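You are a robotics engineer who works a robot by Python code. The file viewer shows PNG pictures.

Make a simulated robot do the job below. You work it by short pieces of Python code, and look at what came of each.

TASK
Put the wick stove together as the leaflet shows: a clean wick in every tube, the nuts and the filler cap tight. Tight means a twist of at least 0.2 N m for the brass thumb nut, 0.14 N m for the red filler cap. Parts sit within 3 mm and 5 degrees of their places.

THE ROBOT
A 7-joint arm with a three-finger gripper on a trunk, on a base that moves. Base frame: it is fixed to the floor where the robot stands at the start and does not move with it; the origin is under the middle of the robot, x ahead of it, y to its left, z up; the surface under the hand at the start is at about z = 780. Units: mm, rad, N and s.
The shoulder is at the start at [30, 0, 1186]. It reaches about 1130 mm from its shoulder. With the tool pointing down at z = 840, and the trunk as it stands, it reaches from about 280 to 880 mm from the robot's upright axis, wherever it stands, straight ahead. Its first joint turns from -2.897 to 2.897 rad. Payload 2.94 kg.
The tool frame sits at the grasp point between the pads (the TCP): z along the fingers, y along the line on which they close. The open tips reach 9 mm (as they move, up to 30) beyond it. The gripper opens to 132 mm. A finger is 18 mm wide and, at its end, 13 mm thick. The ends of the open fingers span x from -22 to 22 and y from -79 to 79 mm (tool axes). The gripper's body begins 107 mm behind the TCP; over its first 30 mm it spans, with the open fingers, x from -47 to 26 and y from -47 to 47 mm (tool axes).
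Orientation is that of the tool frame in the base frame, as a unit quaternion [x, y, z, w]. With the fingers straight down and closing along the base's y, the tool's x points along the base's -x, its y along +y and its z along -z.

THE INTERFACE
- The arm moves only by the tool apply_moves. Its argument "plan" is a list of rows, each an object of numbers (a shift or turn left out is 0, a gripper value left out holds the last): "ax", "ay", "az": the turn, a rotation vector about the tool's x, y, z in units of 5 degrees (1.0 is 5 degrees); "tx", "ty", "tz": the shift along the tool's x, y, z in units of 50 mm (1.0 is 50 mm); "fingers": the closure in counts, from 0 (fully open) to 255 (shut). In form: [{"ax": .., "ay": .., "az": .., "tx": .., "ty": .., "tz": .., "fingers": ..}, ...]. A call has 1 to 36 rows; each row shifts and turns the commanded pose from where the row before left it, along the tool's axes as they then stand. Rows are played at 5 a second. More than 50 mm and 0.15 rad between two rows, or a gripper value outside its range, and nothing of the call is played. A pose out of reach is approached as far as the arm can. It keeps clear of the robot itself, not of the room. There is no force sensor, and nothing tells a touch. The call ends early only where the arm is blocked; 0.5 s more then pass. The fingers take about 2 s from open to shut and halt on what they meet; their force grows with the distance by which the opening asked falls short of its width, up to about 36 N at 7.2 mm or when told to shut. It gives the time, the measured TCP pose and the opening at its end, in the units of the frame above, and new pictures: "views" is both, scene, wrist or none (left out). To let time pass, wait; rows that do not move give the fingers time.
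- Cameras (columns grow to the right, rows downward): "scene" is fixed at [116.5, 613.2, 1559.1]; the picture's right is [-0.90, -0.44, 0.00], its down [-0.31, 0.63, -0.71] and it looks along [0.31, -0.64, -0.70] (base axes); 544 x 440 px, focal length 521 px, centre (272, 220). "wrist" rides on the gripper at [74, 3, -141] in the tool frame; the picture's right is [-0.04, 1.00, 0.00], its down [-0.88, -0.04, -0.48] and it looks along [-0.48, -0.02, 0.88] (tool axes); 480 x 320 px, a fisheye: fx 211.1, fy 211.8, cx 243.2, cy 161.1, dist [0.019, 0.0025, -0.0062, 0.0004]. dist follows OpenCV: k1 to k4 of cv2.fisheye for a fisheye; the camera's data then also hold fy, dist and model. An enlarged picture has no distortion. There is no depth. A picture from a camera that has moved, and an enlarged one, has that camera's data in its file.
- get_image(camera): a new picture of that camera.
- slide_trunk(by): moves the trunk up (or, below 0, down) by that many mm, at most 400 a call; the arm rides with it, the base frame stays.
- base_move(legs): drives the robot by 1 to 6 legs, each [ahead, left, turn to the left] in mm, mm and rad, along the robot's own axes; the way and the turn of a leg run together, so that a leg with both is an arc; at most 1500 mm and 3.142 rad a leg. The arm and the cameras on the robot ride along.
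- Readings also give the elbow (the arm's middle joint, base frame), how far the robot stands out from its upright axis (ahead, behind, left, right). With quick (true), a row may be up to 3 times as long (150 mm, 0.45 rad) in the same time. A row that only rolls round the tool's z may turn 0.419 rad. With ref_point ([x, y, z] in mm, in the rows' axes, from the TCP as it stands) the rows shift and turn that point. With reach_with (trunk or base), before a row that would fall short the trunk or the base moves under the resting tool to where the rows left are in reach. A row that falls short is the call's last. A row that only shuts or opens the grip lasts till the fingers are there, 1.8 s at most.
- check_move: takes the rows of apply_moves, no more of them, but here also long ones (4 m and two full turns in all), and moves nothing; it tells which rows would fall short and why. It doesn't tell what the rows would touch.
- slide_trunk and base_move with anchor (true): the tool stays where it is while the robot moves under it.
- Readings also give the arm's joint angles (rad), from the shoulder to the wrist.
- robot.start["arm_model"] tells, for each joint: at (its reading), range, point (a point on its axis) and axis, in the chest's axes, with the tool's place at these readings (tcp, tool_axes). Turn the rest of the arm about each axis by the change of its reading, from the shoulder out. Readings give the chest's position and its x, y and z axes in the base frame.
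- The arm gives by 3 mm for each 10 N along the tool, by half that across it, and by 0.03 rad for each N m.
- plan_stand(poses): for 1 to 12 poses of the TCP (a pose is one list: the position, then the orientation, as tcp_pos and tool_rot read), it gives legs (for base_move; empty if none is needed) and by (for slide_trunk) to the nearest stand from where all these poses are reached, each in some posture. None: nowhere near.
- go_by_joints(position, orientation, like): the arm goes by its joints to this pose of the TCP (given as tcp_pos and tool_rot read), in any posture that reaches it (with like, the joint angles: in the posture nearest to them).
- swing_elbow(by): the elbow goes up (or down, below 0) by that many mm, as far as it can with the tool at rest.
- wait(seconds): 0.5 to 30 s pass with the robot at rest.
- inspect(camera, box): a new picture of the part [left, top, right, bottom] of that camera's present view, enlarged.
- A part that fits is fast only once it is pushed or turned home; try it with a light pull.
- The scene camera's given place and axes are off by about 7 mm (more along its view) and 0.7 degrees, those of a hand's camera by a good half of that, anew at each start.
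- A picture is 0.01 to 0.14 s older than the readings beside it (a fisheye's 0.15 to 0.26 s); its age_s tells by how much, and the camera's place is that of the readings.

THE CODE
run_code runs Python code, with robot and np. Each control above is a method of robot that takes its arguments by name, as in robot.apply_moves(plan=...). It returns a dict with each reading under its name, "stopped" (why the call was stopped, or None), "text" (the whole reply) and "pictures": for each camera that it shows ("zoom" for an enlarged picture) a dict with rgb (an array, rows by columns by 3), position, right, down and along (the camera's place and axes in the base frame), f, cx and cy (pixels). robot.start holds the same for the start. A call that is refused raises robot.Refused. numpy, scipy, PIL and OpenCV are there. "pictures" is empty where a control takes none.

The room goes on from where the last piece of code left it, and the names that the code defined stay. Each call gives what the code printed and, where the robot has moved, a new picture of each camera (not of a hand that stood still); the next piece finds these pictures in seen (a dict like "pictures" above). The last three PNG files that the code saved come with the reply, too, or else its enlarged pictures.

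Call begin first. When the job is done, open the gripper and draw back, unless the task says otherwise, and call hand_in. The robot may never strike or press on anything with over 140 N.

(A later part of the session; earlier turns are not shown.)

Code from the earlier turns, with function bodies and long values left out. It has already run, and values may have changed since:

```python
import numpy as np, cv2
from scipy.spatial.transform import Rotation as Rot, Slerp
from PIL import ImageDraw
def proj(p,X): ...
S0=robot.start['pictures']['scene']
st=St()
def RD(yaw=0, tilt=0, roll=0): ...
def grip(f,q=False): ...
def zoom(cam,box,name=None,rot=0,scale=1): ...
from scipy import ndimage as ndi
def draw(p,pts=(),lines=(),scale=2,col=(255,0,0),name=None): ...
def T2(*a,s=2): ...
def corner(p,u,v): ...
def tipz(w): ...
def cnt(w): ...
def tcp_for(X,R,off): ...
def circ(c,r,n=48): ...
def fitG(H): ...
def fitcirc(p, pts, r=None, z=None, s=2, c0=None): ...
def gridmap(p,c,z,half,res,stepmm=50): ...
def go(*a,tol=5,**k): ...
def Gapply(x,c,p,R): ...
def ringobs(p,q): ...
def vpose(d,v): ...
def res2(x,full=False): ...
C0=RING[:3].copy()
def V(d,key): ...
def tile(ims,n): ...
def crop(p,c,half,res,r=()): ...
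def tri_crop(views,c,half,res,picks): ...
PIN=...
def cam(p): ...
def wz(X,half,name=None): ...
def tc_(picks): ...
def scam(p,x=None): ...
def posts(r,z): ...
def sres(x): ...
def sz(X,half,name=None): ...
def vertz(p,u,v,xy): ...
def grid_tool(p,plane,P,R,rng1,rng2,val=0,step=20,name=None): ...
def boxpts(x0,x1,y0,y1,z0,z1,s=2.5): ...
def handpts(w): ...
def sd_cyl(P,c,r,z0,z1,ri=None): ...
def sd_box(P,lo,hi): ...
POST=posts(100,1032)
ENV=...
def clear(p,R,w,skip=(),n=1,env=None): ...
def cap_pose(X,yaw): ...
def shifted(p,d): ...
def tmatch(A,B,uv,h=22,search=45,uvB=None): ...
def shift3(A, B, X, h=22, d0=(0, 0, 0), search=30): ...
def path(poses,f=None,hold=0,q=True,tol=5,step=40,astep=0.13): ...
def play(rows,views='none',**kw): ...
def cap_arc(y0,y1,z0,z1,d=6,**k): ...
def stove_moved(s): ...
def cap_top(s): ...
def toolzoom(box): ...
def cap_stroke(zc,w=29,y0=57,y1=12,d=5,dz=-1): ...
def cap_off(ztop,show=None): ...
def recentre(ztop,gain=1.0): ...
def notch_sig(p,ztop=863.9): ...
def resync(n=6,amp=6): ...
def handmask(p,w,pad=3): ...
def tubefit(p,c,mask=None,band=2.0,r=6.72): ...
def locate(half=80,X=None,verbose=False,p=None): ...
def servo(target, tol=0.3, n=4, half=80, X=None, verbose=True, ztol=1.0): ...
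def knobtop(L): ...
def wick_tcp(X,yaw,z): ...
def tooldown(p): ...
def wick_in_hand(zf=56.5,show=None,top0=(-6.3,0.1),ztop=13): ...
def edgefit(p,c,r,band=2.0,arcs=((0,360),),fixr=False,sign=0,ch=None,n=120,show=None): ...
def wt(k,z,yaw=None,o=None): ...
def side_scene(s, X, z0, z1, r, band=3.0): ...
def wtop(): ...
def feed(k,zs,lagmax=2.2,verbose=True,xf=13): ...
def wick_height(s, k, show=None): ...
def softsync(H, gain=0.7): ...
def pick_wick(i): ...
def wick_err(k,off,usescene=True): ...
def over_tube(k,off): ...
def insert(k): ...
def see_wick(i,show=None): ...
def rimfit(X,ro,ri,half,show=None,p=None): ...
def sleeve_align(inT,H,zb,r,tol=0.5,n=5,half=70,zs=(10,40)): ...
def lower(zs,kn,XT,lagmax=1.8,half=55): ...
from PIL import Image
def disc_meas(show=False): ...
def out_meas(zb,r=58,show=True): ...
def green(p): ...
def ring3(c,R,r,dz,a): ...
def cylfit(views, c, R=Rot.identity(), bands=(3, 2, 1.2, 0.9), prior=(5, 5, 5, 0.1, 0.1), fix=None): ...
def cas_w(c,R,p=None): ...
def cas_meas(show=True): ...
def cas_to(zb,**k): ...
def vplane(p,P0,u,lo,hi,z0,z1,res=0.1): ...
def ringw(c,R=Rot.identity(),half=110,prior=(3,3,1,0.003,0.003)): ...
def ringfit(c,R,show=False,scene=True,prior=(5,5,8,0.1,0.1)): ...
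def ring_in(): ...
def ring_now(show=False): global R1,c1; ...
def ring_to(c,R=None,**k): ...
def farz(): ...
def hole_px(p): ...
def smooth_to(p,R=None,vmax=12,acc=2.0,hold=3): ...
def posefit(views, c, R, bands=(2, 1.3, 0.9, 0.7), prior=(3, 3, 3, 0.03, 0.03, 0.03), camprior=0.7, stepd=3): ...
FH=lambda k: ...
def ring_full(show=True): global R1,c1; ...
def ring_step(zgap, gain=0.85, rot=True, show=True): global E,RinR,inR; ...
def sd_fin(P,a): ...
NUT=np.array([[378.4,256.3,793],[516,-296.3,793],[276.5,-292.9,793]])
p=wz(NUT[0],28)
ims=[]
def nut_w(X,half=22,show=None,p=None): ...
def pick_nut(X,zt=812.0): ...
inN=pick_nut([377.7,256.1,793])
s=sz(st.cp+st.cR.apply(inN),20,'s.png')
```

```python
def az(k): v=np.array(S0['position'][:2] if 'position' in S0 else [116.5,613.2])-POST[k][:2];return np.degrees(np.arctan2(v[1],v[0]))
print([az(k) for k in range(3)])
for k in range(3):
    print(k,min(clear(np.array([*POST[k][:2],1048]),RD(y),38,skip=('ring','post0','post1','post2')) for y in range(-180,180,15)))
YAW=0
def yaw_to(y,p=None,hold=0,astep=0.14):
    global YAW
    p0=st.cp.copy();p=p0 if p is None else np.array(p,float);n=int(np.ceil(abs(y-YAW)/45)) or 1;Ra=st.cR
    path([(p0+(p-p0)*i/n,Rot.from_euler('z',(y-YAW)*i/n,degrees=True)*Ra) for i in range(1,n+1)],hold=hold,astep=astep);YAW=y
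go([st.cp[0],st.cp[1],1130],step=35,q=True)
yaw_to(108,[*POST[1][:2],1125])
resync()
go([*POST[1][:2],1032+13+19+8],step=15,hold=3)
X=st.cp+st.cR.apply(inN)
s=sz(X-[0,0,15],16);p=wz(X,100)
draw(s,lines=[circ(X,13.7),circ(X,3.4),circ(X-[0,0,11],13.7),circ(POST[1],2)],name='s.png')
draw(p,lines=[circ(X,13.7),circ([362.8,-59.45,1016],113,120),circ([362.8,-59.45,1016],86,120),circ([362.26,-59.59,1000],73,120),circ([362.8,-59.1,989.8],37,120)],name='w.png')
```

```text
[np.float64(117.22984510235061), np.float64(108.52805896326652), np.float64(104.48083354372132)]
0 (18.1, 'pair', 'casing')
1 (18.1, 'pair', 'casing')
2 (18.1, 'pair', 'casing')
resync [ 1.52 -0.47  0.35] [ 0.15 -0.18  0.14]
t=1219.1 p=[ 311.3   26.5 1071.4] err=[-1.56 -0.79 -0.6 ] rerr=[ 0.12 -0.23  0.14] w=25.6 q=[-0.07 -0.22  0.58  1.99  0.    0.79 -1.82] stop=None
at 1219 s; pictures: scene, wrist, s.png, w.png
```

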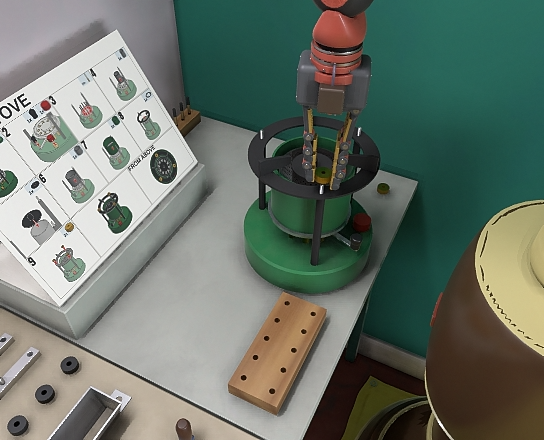

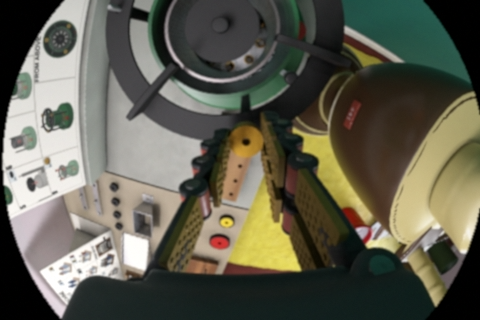

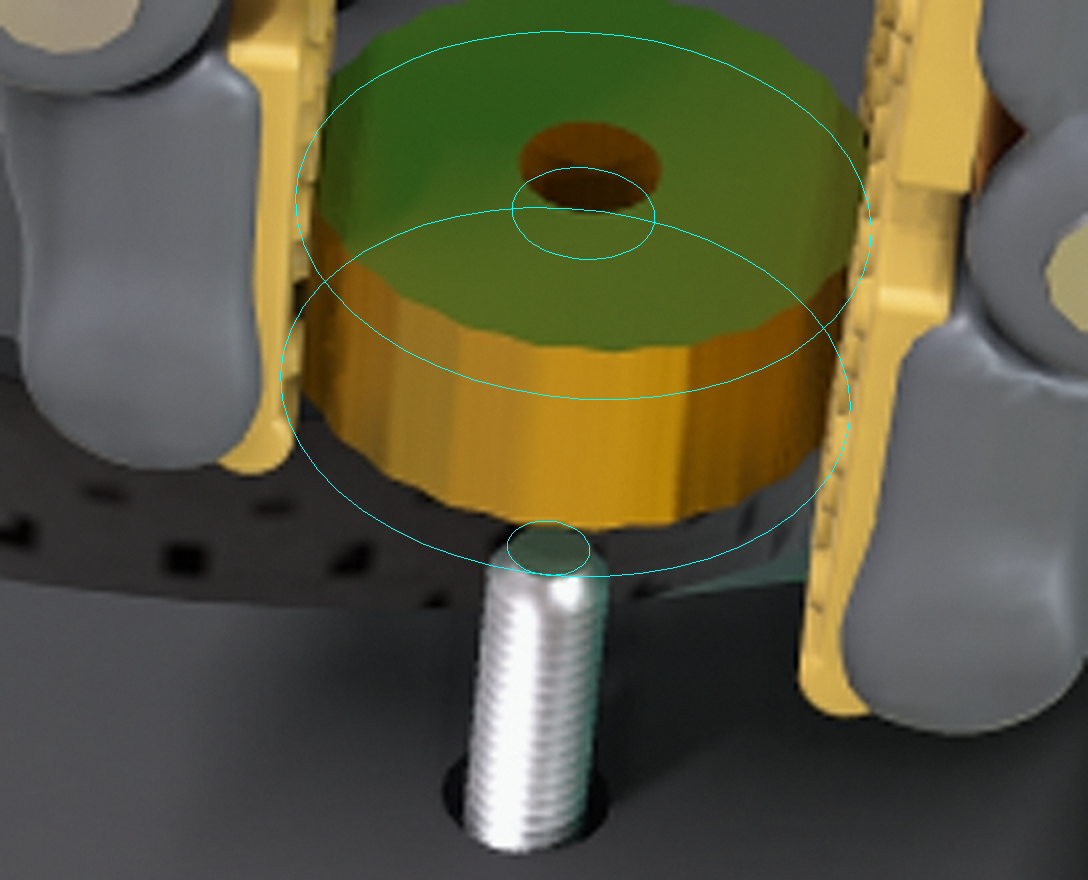

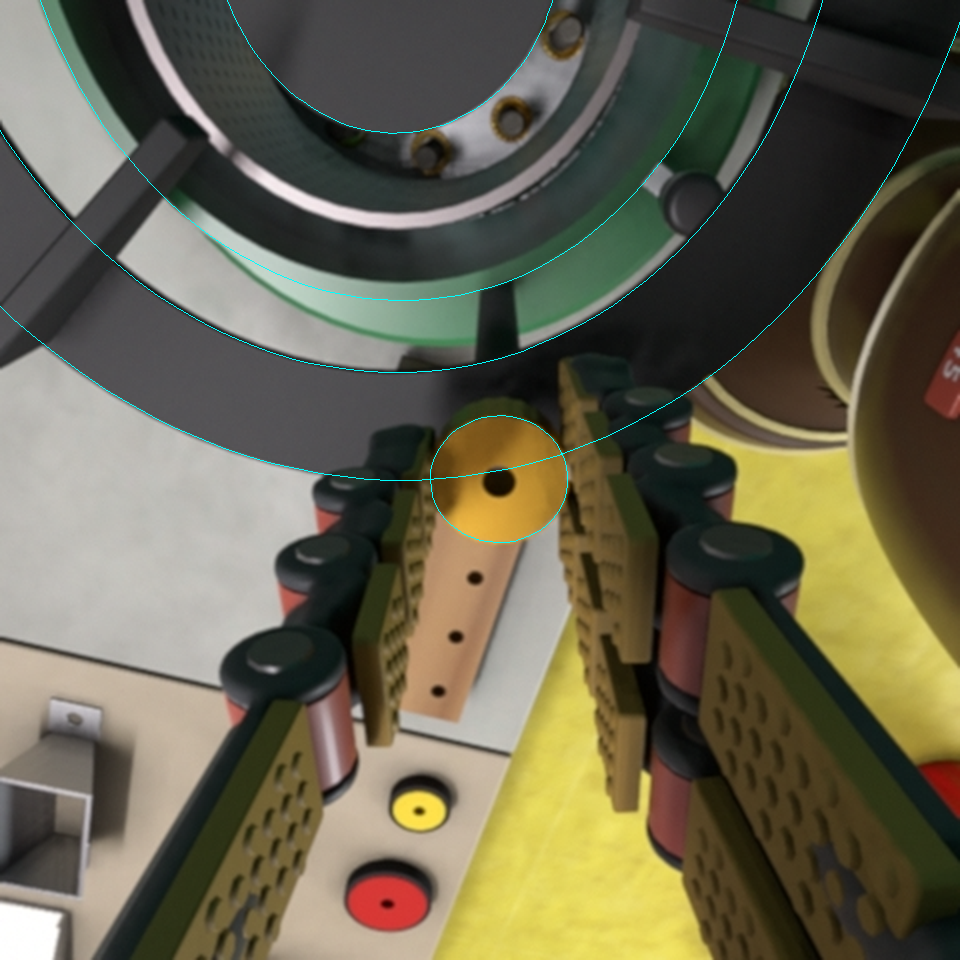

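```python
RCN=np.array([362.81,-59.47,1016.0])
def statics(cam_xy):
    # ring and stove circles, on the arcs where the top face's edge is the outline
    a=np.degrees(np.arctan2(*(np.array(cam_xy)-C0[:2])[[1,0]]))
    nofin=((-52,52),(68,172),(188,292))
    return [(RCN,113,nofin,0,1),([362.26,-59.59,1000],73,nofin,0,0.7),([363.6,-59.1,987],58,nofin,0,0.7),([362.78,-59.12,989.8],37,((0,357),),0,0.7)]
def cam_loc(half=120,X=None,show=None):
    p=wz((0.6*C0+0.4*st.cp)*[1,1,0]+[0,0,1010] if X is None else X,half);p['mask']=handmask(p,st.w,4)
    if st.w<29:
        m=Image.fromarray(p['mask'].astype(np.uint8));D=ImageDraw.Draw(m)
        for dz in (0,-6,-12): D.polygon([tuple(a) for a in proj(p,circ(st.cp+st.cR.apply(inN)+[0,0,dz],16))],fill=1)
        p['mask']=np.array(m)>0
    ft=statics(p['position'][:2])
    _,_,dc,inl=posefit([(p,ft,1)],st.cp,Rot.identity(),bands=(2.5,1.8,1.2,0.9),camprior=1.5,stepd=2)
    if show: draw(p,lines=[circ(np.array(f[0])-dc,f[1],180) for f in ft],name=show)
    return dc,inl
def nut_s(X,half=12,show=None):
    s=sz(X-[0,0,4],half)
    c,r,q=edgefit(s,X,3.4,band=3.0,fixr=True);c,r,q=edgefit(s,c,3.4,band=1.0)
    if show: draw(s,lines=[circ(c,r),circ(c,13.7)],name=show)
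    return s,c,r,q
dc,inl=cam_loc(show='w.png');print(dc,inl)
X=st.cp+st.cR.apply(inN)+dc;print('wrist nut',X,X-POST[1])
s,c,r,q=nut_s(X+[0,0,2],show='s.png');print(c,r,q)
o,d=s['position'],(c-s['position'])/np.linalg.norm(c-s['position'])
for z in (1052,1053,1054,1055,1056): print(z,(o+d*(z-o[2])/d[2]-POST[1])[:2])
pw=wz(X,22);ow=nut_w(st.cp+st.cR.apply(inN),p=pw);print(ow)
ow_,dw=pw['position']+dc,ow[0]-pw['position']
for z in (1052,1053,1054,1055,1056): print(z,(ow_+dw*(z-ow_[2])/dw[2]-POST[1])[:2])
```

```text
[-0.13 -0.08 -0.46] [(53, 159, -0.1), (72, 159, -0.01), (60, 159, 0.27), (98, 179, -0.06)]
wrist nut [ 312.72   27.13 1052.54] [-0.14 -0.16 20.54]
[ 313.28   25.67 1054.54] 3.39 1.0
1052 [ 1.42 -4.57]
1053 [ 1.03 -3.41]
1054 [ 0.63 -2.25]
1055 [ 0.24 -1.09]
1056 [-0.15  0.07]
(array([ 312.87,   27.31, 1053.  ]), 3.42, 1.0, array([ 312.9 ,   27.32, 1053.  ]), 13.76, 0.97)
1052 [-0.19  0.16]
1053 [-0.06 -0.26]
1054 [ 0.06 -0.68]
1055 [ 0.19 -1.1 ]
1056 [ 0.32 -1.51]
at 1219 s; pictures: w.png, s.png
```

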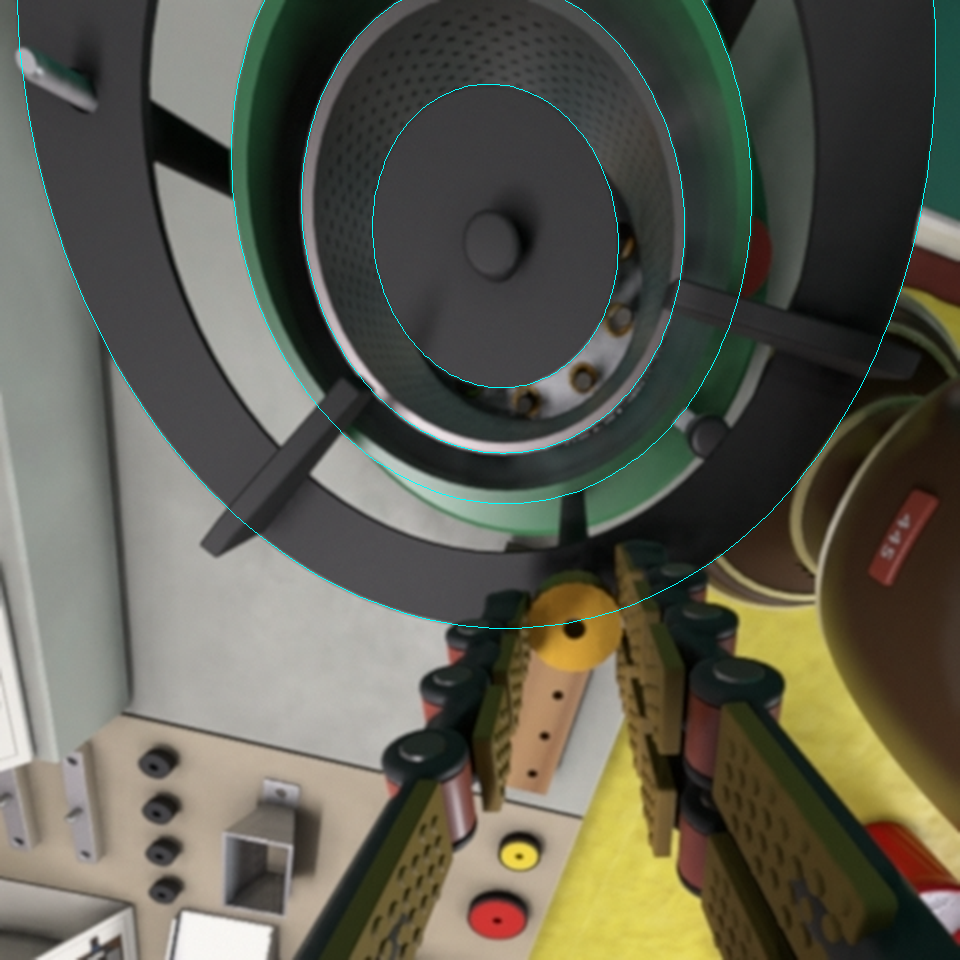

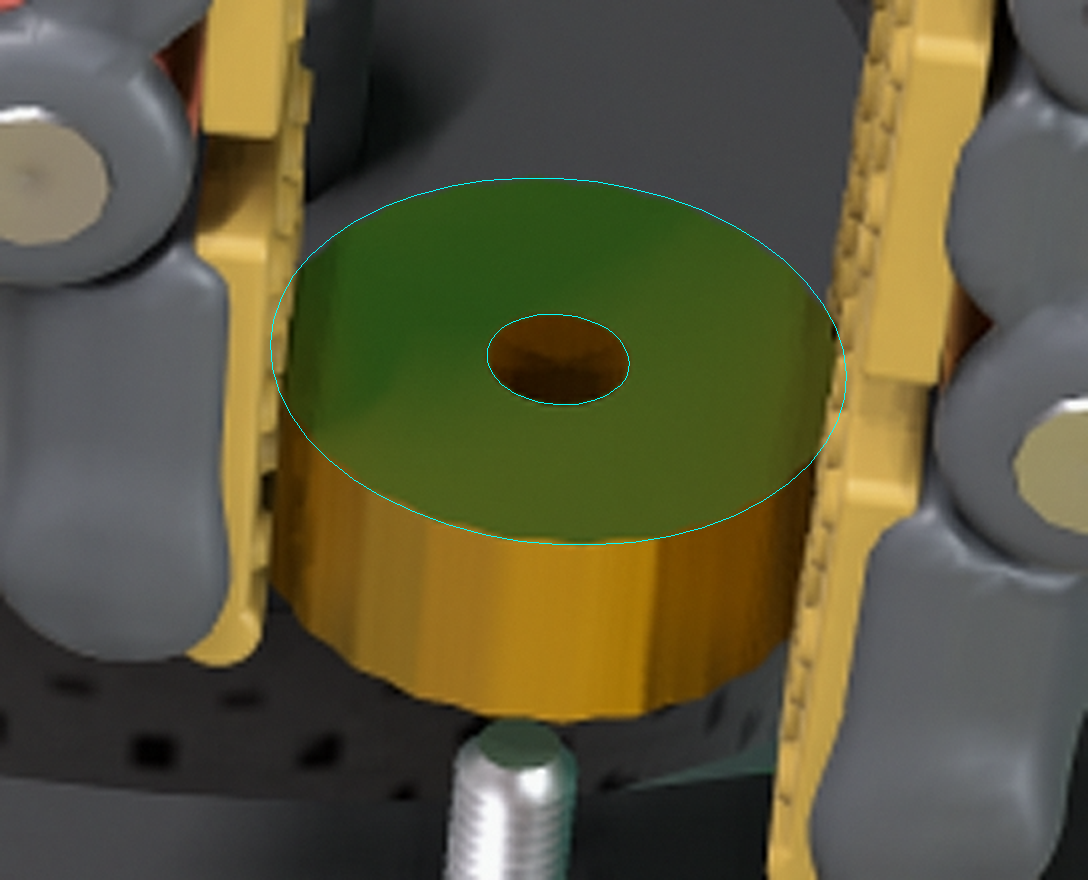

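```python
inN=np.array([1.15,0.03,16.5])
def closest(o1,d1,o2,d2):
    d1=d1/np.linalg.norm(d1);d2=d2/np.linalg.norm(d2);t=np.linalg.lstsq(np.stack([d1,-d2],1),o2-o1,rcond=None)[0];a,b=o1+t[0]*d1,o2+t[1]*d2
    return (a+b)/2,float(np.linalg.norm(a-b))
def nut_tri(k,show=True,guess=None):
    Xc=st.cp+st.cR.apply(inN) if guess is None else np.array(guess,float)
    dc,inl=cam_loc();pw=wz(Xc,22);ow=nut_w(Xc,p=pw)
    s,c,r,q=nut_s(Xc+dc)
    X,gap=closest(s['position'],c-s['position'],pw['position']+dc,ow[0]-pw['position'])
    it=st.cR.inv().apply(X-dc-st.cp)
    print('nut-stud',(X-POST[k]).round(2),'top',round(X[2],2),'gap',round(gap,2),'q',q,ow[2],'r',r,ow[1],'| dc',dc,sum(i[0] for i in inl),'in tool',it,'| read',(st.p-st.cp).round(1))
    if show:
        draw(s,lines=[circ(c,r)],name='s.png');draw(pw,lines=[circ(ow[0],ow[1])],name='w.png')
    return X,dc
def nut_go(X,hold=3,step=4,tol=6):
    go(np.array(X,float)-st.cR.apply(inN),step=step,hold=hold,q=True,tol=tol)
k=1
XC=np.array([*POST[k][:2],1032+15+2.5])+[0.13,0.08,0.46];nut_go(XC);X,dc=nut_tri(k)
for it in range(3):
    e=(X-POST[k])[:2]
    if np.hypot(*e)<0.35: break
    XC[:2]-=0.7*e;nut_go(XC);X,dc=nut_tri(k)
```

```text
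nut-stud [-0.57 -0.22 17.36] top 1049.36 gap 0.03 q 1.0 1.0 r 3.39 3.37 | dc [-0.67 -0.4  -0.54] 281 in tool [ 1.05  0.03 16.56] | read [-1.  -1.4 -0.1]
nut-stud [ 0.62 -0.34 17.04] top 1049.04 gap 0.29 q 1.0 1.0 r 3.38 3.37 | dc [ 0.25 -0.63 -0.81] 286 in tool [ 1.05  0.16 16.61] | read [-0.3  0.1 -1.3]
nut-stud [ 0.63 -0.26 17.14] top 1049.14 gap 0.22 q 1.0 1.0 r 3.39 3.37 | dc [ 0.65 -0.79 -0.71] 279 in tool [ 1.06  0.12 16.61] | read [ 0.3 -0.3 -1.3]
nut-stud [-0.71  0.37 17.57] top 1049.57 gap 0.1 q 1.0 1.0 r 3.38 3.37 | dc [-0.36 -0.54 -0.05] 267 in tool [ 0.91 -0.03 16.85] | read [-0.2 -0.3 -1.2]
at 1223 s; pictures: scene, wrist, s.png, w.png
```

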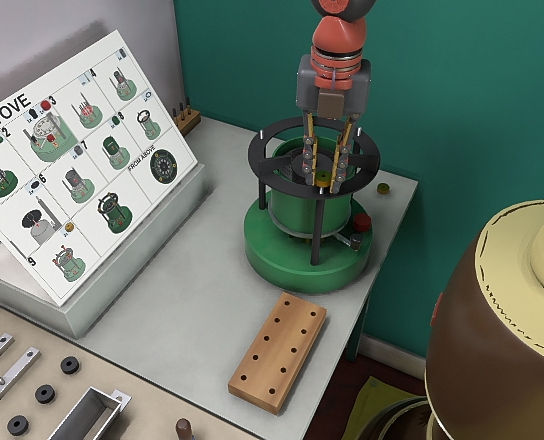

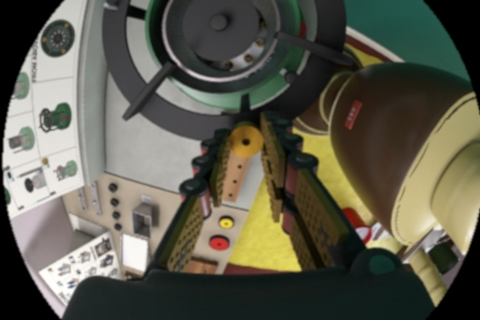

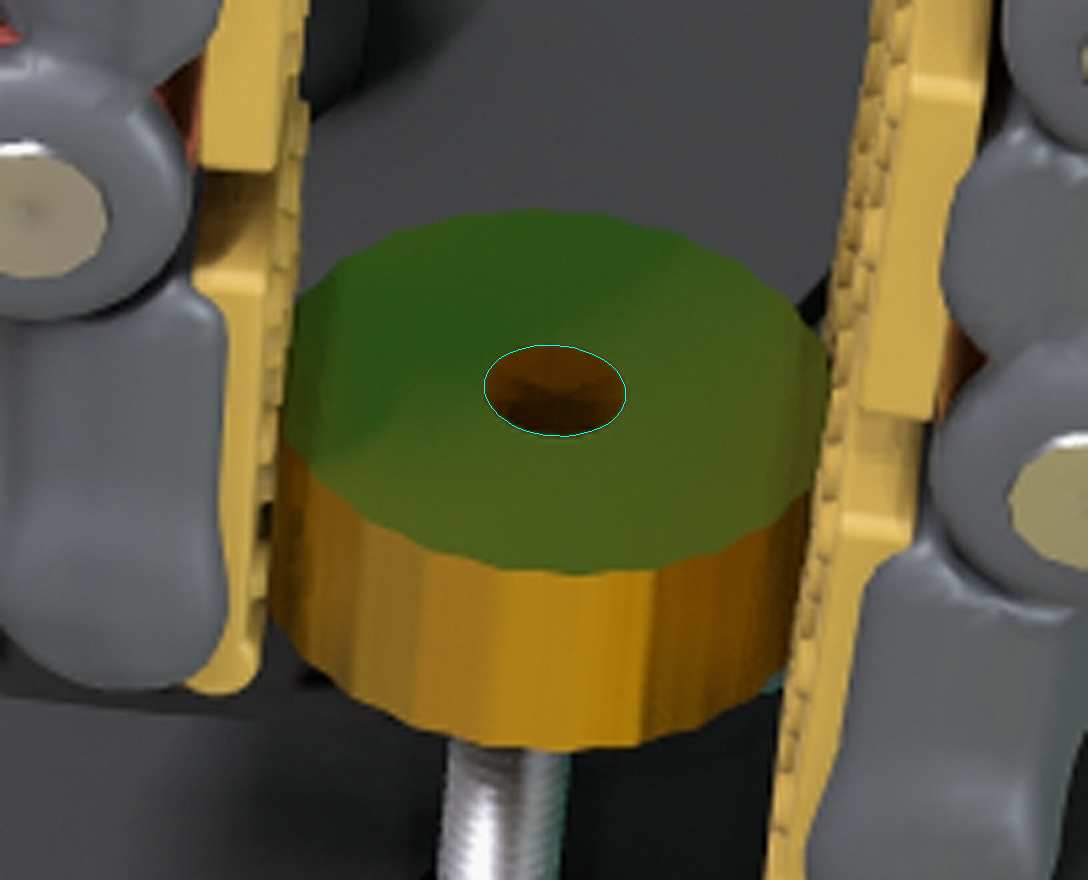

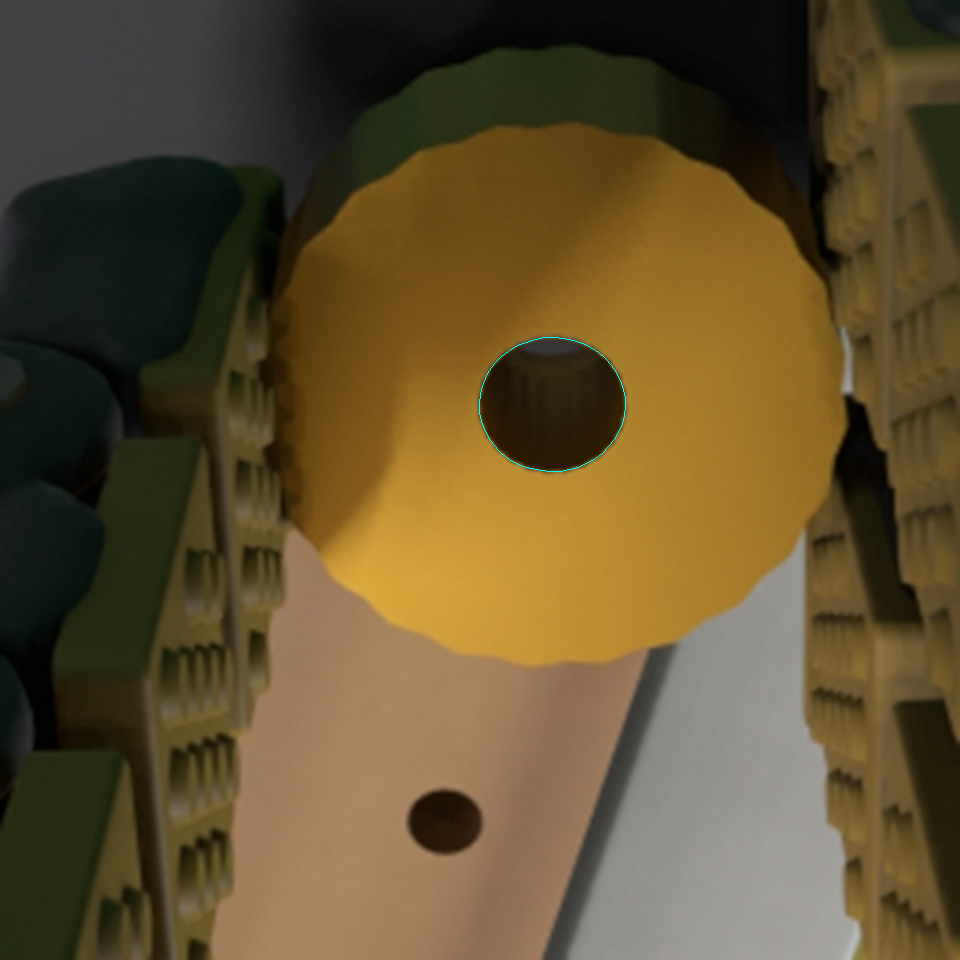

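```python
KN=np.array([*PIN[:2],880.])
REFP=[np.array([*POST[0][:2],935.]),np.array([*POST[0][:2],846.]),np.array([268.7,-101.1,863.])]
def stove_ref(): return [sz(X,12) for X in REF3]
REF3=[np.array([*POST[0][:2],847.]),np.array([268.7,-101.1,860.]),np.array([*POST[1][:2],847.])]
SREF=stove_ref()
def stove_d():
    out=[]
    for A,X in zip(SREF,REF3):
        d,sc=shift3(A,sz(X,12),X,h=150,search=40) if False else shift3(A,sz(X,12),X,h=130,search=50)
        out.append((round(float(d[0]),2),round(float(d[1]),2),float(sc)))
    return out
print(stove_d())
XC[:2]+=[0.35,-0.1]
for z in (1046.5,1044.5,1042.5,1040.5,1038.5,1036.5,1034.5):
    XC[2]=z+0.4;nut_go(XC);print(z,end=' ');X,dc=nut_tri(k)
    if X[2]-z>1.2: break
print(stove_d())
```

```text
[(-0.0, 0.0, 1.0), (-0.0, -0.0, 1.0), (0.0, -0.0, 1.0)]
1046.5 nut-stud [-0.23 -0.15 14.25] top 1046.25 gap 0.09 q 1.0 1.0 r 3.39 3.37 | dc [-0.27 -0.8  -0.65] 278 in tool [ 1.07 -0.03 16.5 ] | read [ 0.2 -0.4 -1.4]
1044.5 nut-stud [ 0.02  0.12 12.8 ] top 1044.8 gap 0.09 q 1.0 1.0 r 3.39 3.37 | dc [ 0.05 -0.52 -0.02] 263 in tool [ 1.06  0.04 16.58] | read [-0.2 -0.4 -0.4]
1042.5 nut-stud [ 0.37  0.33 10.42] top 1042.42 gap 0.4 q 1.0 1.0 r 3.38 3.37 | dc [ 0.56 -0.29 -0.37] 267 in tool [ 1.04  0.2  16.61] | read [-0.8 -0.7 -1. ]
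1040.5 nut-stud [0.49 0.42 8.88] top 1040.88 gap 0.28 q 1.0 1.0 r 3.39 3.37 | dc [ 0.62 -0.13 -0.06] 262 in tool [ 1.12  0.16 16.47] | read [ 0.8 -0.2  0.2]
1038.5 nut-stud [0.44 0.48 6.51] top 1038.51 gap 0.14 q 1.0 1.0 r 3.39 3.38 | dc [ 0.53 -0.16 -0.27] 272 in tool [ 1.04  0.09 16.62] | read [-0.7  0.2  0.3]
1036.5 nut-stud [-0.24  0.08  4.91] top 1036.91 gap 0.19 q 1.0 0.98 r 3.39 3.38 | dc [-0.16 -0.49  0.01] 277 in tool [ 1.11  0.1  16.5 ] | read [-0.2 -0.6  0.5]
1034.5 nut-stud [-0.18  0.34  2.02] top 1034.02 gap 0.14 q 0.91 0.65 r 3.37 3.12 | dc [-0.05 -0.53 -0.58] 276 in tool [ 0.81  0.06 16.81] | read [-0.5 -0.6 -0.8]
[(-0.0, 0.0, 1.0), (-0.0, 0.0, 1.0), (-0.0, -0.0, 1.0)]
at 1229 s; pictures: scene, wrist, s.png, w.png
```

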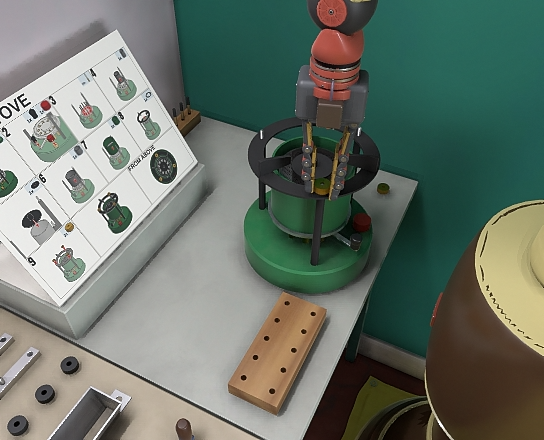

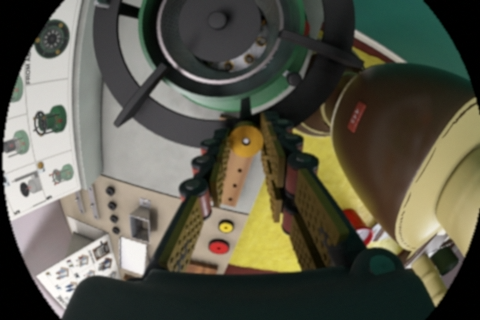

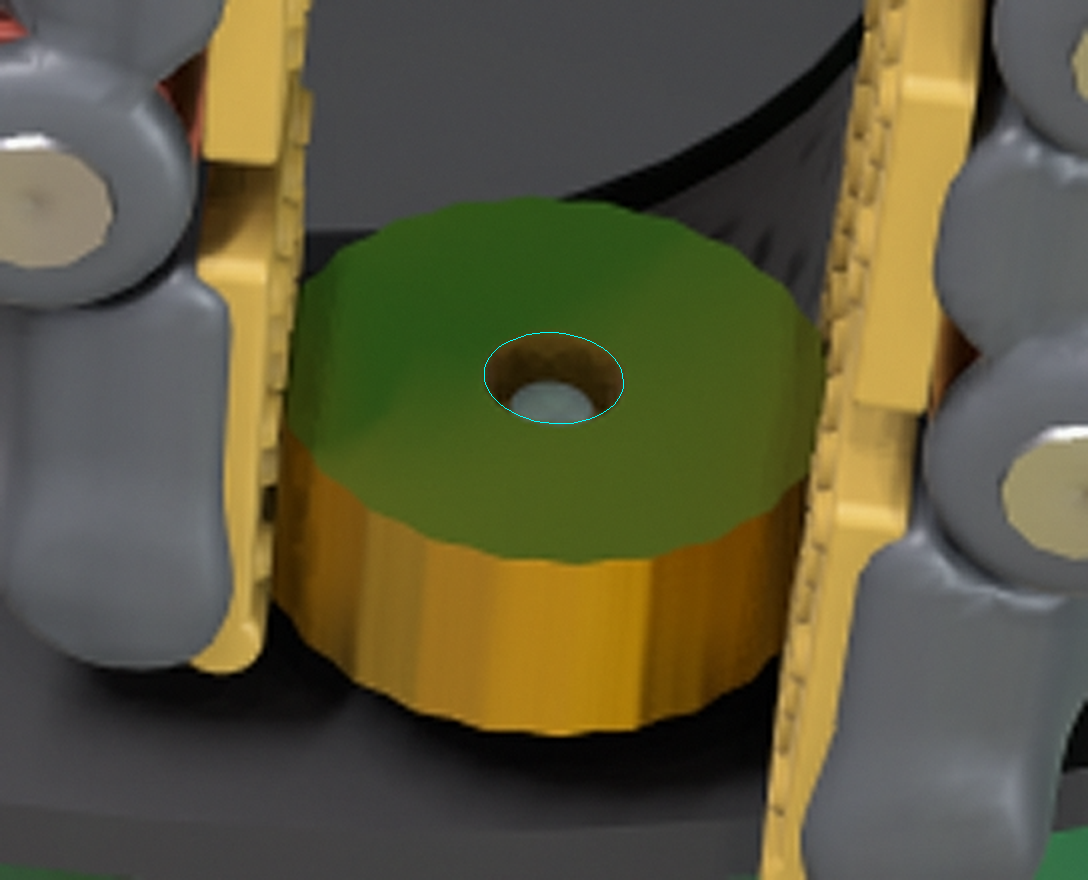

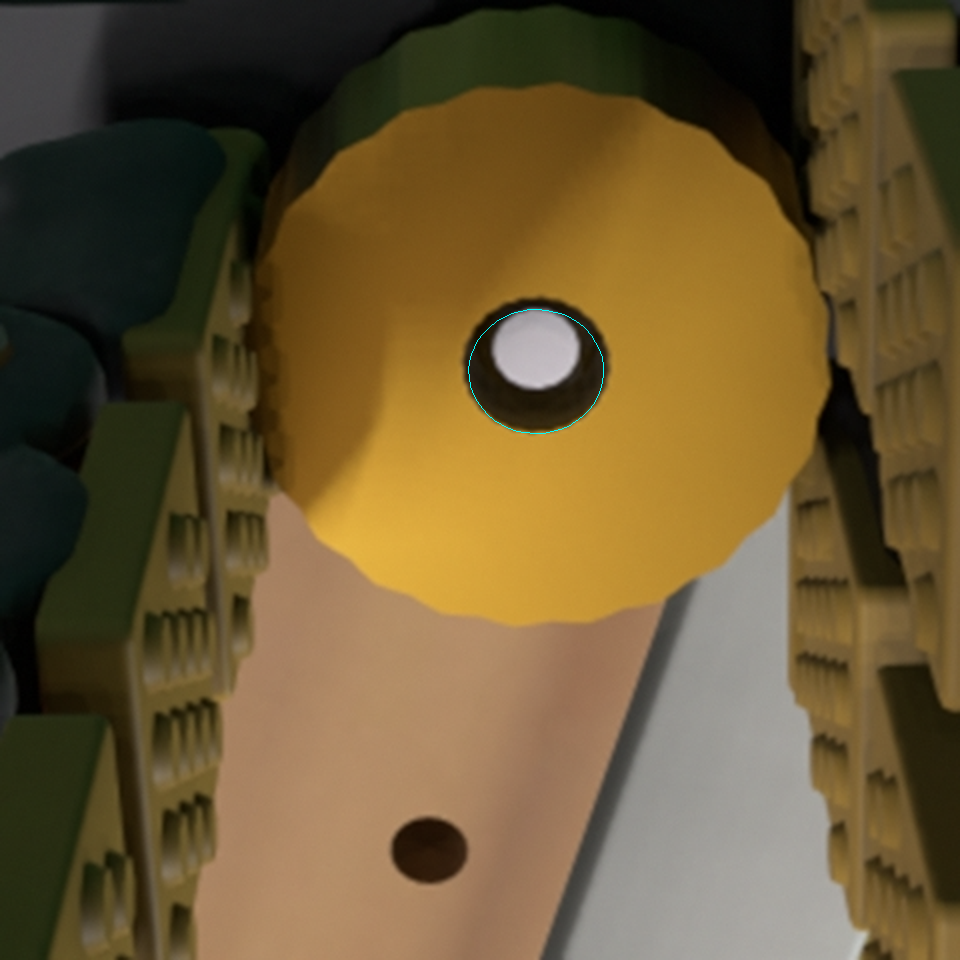

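```python
def nut_top(k,z,show=None):
    # height of the nut's top by the scene camera, taking it to be on the stud's axis
    X=np.array([*POST[k][:2],z]);s=sz(X-[0,0,3],12);a=az(k)
    c,r,q=edgefit(s,X,13.55,band=2.2,arcs=((a-50,a+50),(a+130,a+230)),fixr=True)
    d=c-s['position'];f=d[:2]/np.linalg.norm(d[:2]);e=(c-X)[:2];zt=z-(e@f)*d[2]/np.linalg.norm(d[:2]);side=e@np.array([f[1],-f[0]])
    if show: draw(s,lines=[circ(c,r)],name=show)
    return round(float(zt),2),round(float(side),2),q
zt=1034.2;print(nut_top(k,zt))
for z in (1033.5,1032.5,1031.5,1030.5):
    XC[2]=z+0.4;nut_go(XC);o=nut_top(k,zt-0.3,'s.png');zt=o[0];print(z,o,(st.p-st.cp).round(1))
    if zt-z>1.3: break
print(stove_d());pw=wz(st.cp+st.cR.apply(inN),22,'w.png')
```

```text
(1033.7, 0.16, 0.93)
1033.5 (1033.69, 0.17, 0.91) [-0.4 -0.6  0.2]
1032.5 (1033.69, 0.15, 0.94) [-0.4 -0.6  1.1]
1031.5 (1033.68, 0.14, 0.94) [-0.4 -0.5  2.1]
[(-0.0, 0.0, 1.0), (-0.0, -0.0, 1.0), (-0.0, -0.0, 1.0)]
at 1232 s; pictures: scene, wrist, s.png, w.png
```

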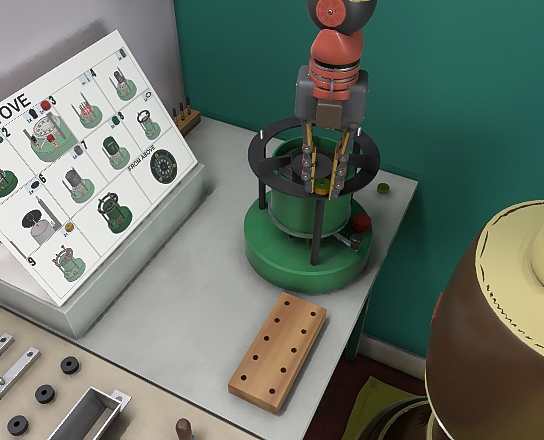

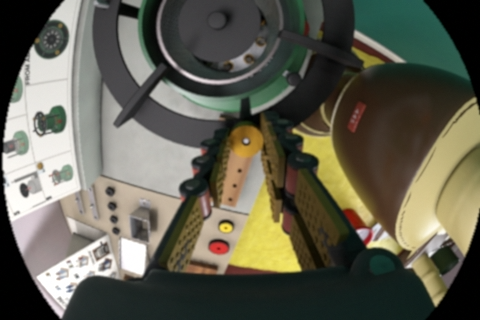

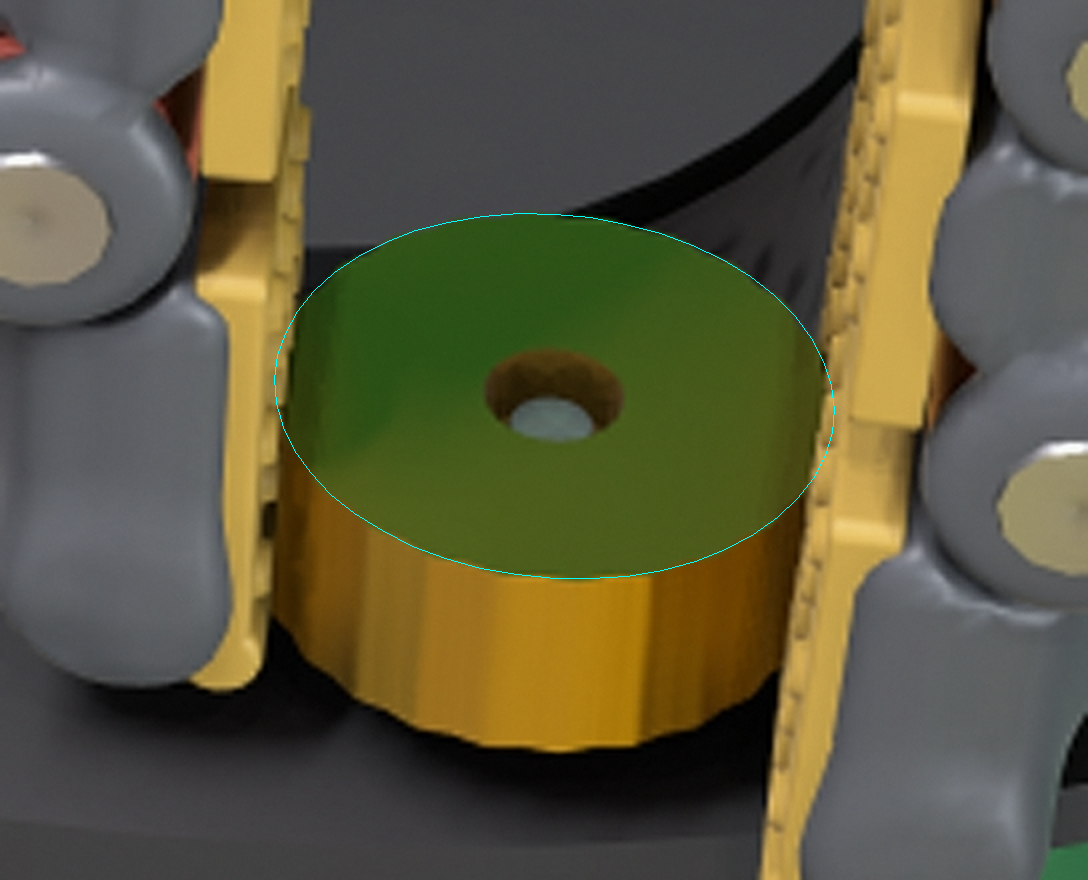

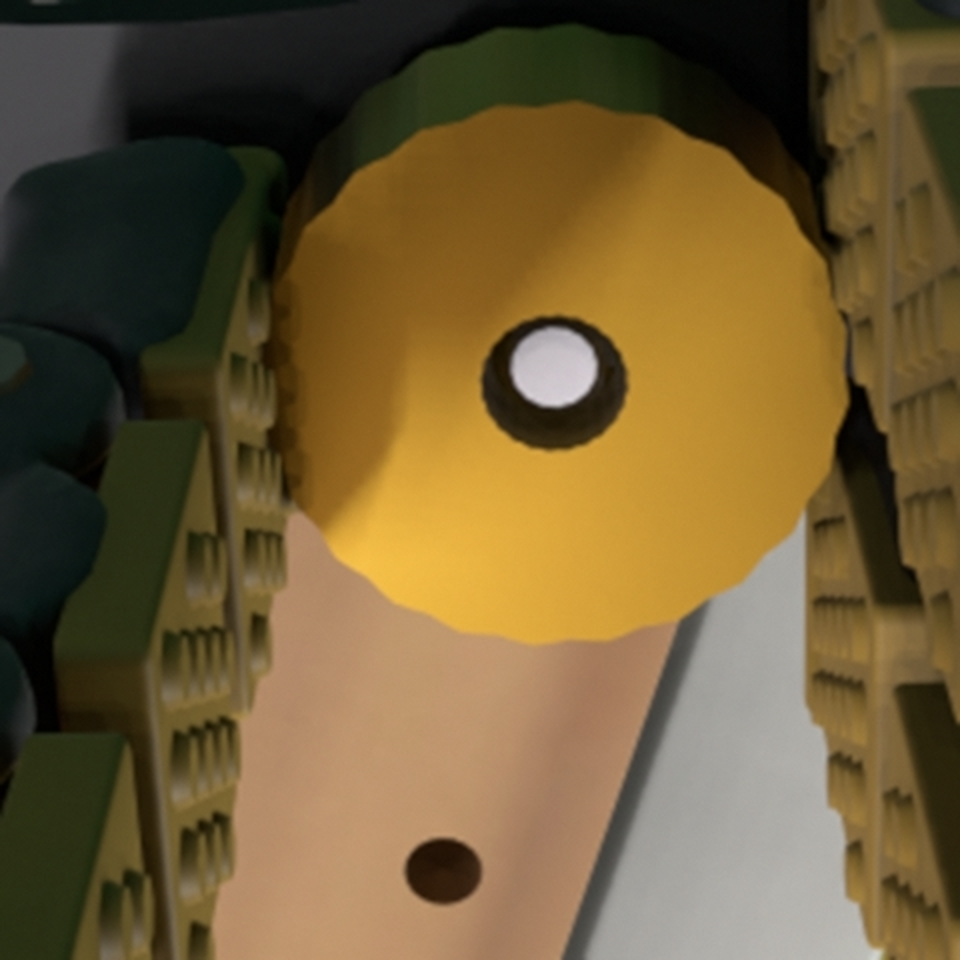

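```python
def knurl(inX=None,p=None):
    # phase of the 24 ribs in the tool's frame (deg, mod 15)
    X=st.cp+st.cR.apply(inN if inX is None else inX);p=wz(X,22) if p is None else p
    yaw=np.degrees(np.arctan2(*st.cR.apply([1,0,0])[[1,0]]))
    arcs=((yaw-52,yaw+52),(yaw+135,yaw+225))
    c,r,q=edgefit(p,X,13.55,band=1.5,arcs=arcs)
    Z=0;n=0
    for a0,a1 in arcs:
        a=np.radians(np.arange(a0,a1,0.5));rs=np.arange(-0.7,0.7,0.02)+r
        P=np.stack([c[0]+np.cos(a)[:,None]*rs,c[1]+np.sin(a)[:,None]*rs,np.full((len(a),len(rs)),c[2])],-1)
        uv=proj(p,P.reshape(-1,3)).reshape(len(a),len(rs),2).astype(np.float32)
        im=cv2.remap(p['rgb'].astype(np.float32),uv[...,0]-.5,uv[...,1]-.5,cv2.INTER_CUBIC)
        g=np.linalg.norm(ndi.gaussian_filter(im,(1,3,0),order=(0,1,0),mode='nearest'),axis=2);e=rs[g.argmax(1)]
        e=np.clip(e-ndi.median_filter(e,45,mode='reflect'),-0.2,0.2);Z+=(e*np.exp(1j*24*(a-np.radians(yaw)))).sum();n+=len(a)
    return np.degrees(np.angle(Z))/24,abs(Z)/n*2,st.cR.inv().apply(c-st.cp),p
def nut_pose(X,y): 
    R=Rot.from_euler('z',y-YAW,degrees=True)*st.cR;return np.array(X,float)-R.apply(inN),R
def turn(y1,d=20,pitch=0.0,stop_slip=8,verbose=True,hold=3):
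    global YAW
    prev=knurl()[0];slip=0;n=int(np.ceil(abs(y1-YAW)/d));ys=np.linspace(YAW,y1,n+1)[1:];why=None
    for y in ys:
        XC[2]-=pitch*(YAW-y)/360;m=int(np.ceil(abs(y-YAW)/7))
        path([nut_pose(XC,YAW+(y-YAW)*i/m) for i in range(1,m+1)],hold=hold,tol=8);YAW=y
        ph,amp,it,p=knurl();slip+=(ph-prev+7.5)%15-7.5;prev=ph
        sd=stove_d();mv=max(abs(o[0]) for o in sd if o[2]>0.8) if any(o[2]>0.8 for o in sd) else -1
        lag=np.degrees((st.R*st.cR.inv()).as_rotvec())[2]
        if verbose: print(f' yaw {y:6.1f} slip {slip:5.1f} amp {amp:.2f} lag {lag:5.2f} read {(st.p-st.cp).round(1)} in {it.round(2)} stove {mv:.2f} w {st.w} q7 {st.q[6]}')
        if mv>0.5: why='stove';break
        if abs(slip)>stop_slip: why='slip';break
    return why,slip
print(knurl()[:3])
XC[2]=1032.9
print(turn(-72,d=20,pitch=1.0))
print(nut_top(k,1033,'s.png'));pw=wz(st.cp+st.cR.apply(inN),22,'w.png')
```

```text
(np.float64(-5.830899763934614), np.float64(0.1635549034961681), array([ 1.37,  0.13, 16.5 ]))
 yaw   88.0 slip  -0.3 amp 0.16 lag -0.11 read [-0.3  0.   1.7] in [ 1.31  0.2  16.5 ] stove 0.01 w 25.6 q7 -1.463
 yaw   68.0 slip  -0.0 amp 0.16 lag  0.14 read [-0.3  0.1  1.6] in [ 1.42  0.22 16.5 ] stove 0.02 w 25.6 q7 -1.117
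 yaw   48.0 slip   0.1 amp 0.16 lag  0.26 read [-1.  -0.1  1.6] in [ 1.39  0.19 16.5 ] stove 0.01 w 25.6 q7 -0.771
 yaw   28.0 slip   0.2 amp 0.16 lag  0.13 read [-0.9 -0.1  1.5] in [ 1.44  0.06 16.5 ] stove 0.01 w 25.6 q7 -0.414
 yaw    8.0 slip   0.5 amp 0.16 lag  0.15 read [-0.  -0.4  1. ] in [ 1.43 -0.03 16.5 ] stove 0.01 w 25.6 q7 -0.065
 yaw  -12.0 slip   0.6 amp 0.15 lag -0.06 read [-0.1 -0.4  1. ] in [ 1.22 -0.09 16.5 ] stove 0.01 w 25.6 q7 0.29
 yaw  -32.0 slip   0.7 amp 0.16 lag -0.05 read [-0.1 -1.8 -0. ] in [ 1.26 -0.01 16.5 ] stove 0.01 w 25.6 q7 0.635
 yaw  -52.0 slip   1.0 amp 0.13 lag  0.05 read [-0.2 -1.8 -0.1] in [ 1.1  -0.08 16.5 ] stove 0.01 w 25.6 q7 0.988
 yaw  -72.0 slip   0.5 amp 0.14 lag -0.02 read [0.1 0.3 1.2] in [ 1.04  0.04 16.5 ] stove 0.01 w 25.6 q7 1.339
(None, np.float64(0.5348483391461691))
(1033.17, 0.11, 0.96)
at 1244 s; pictures: scene, wrist, s.png, w.png
```

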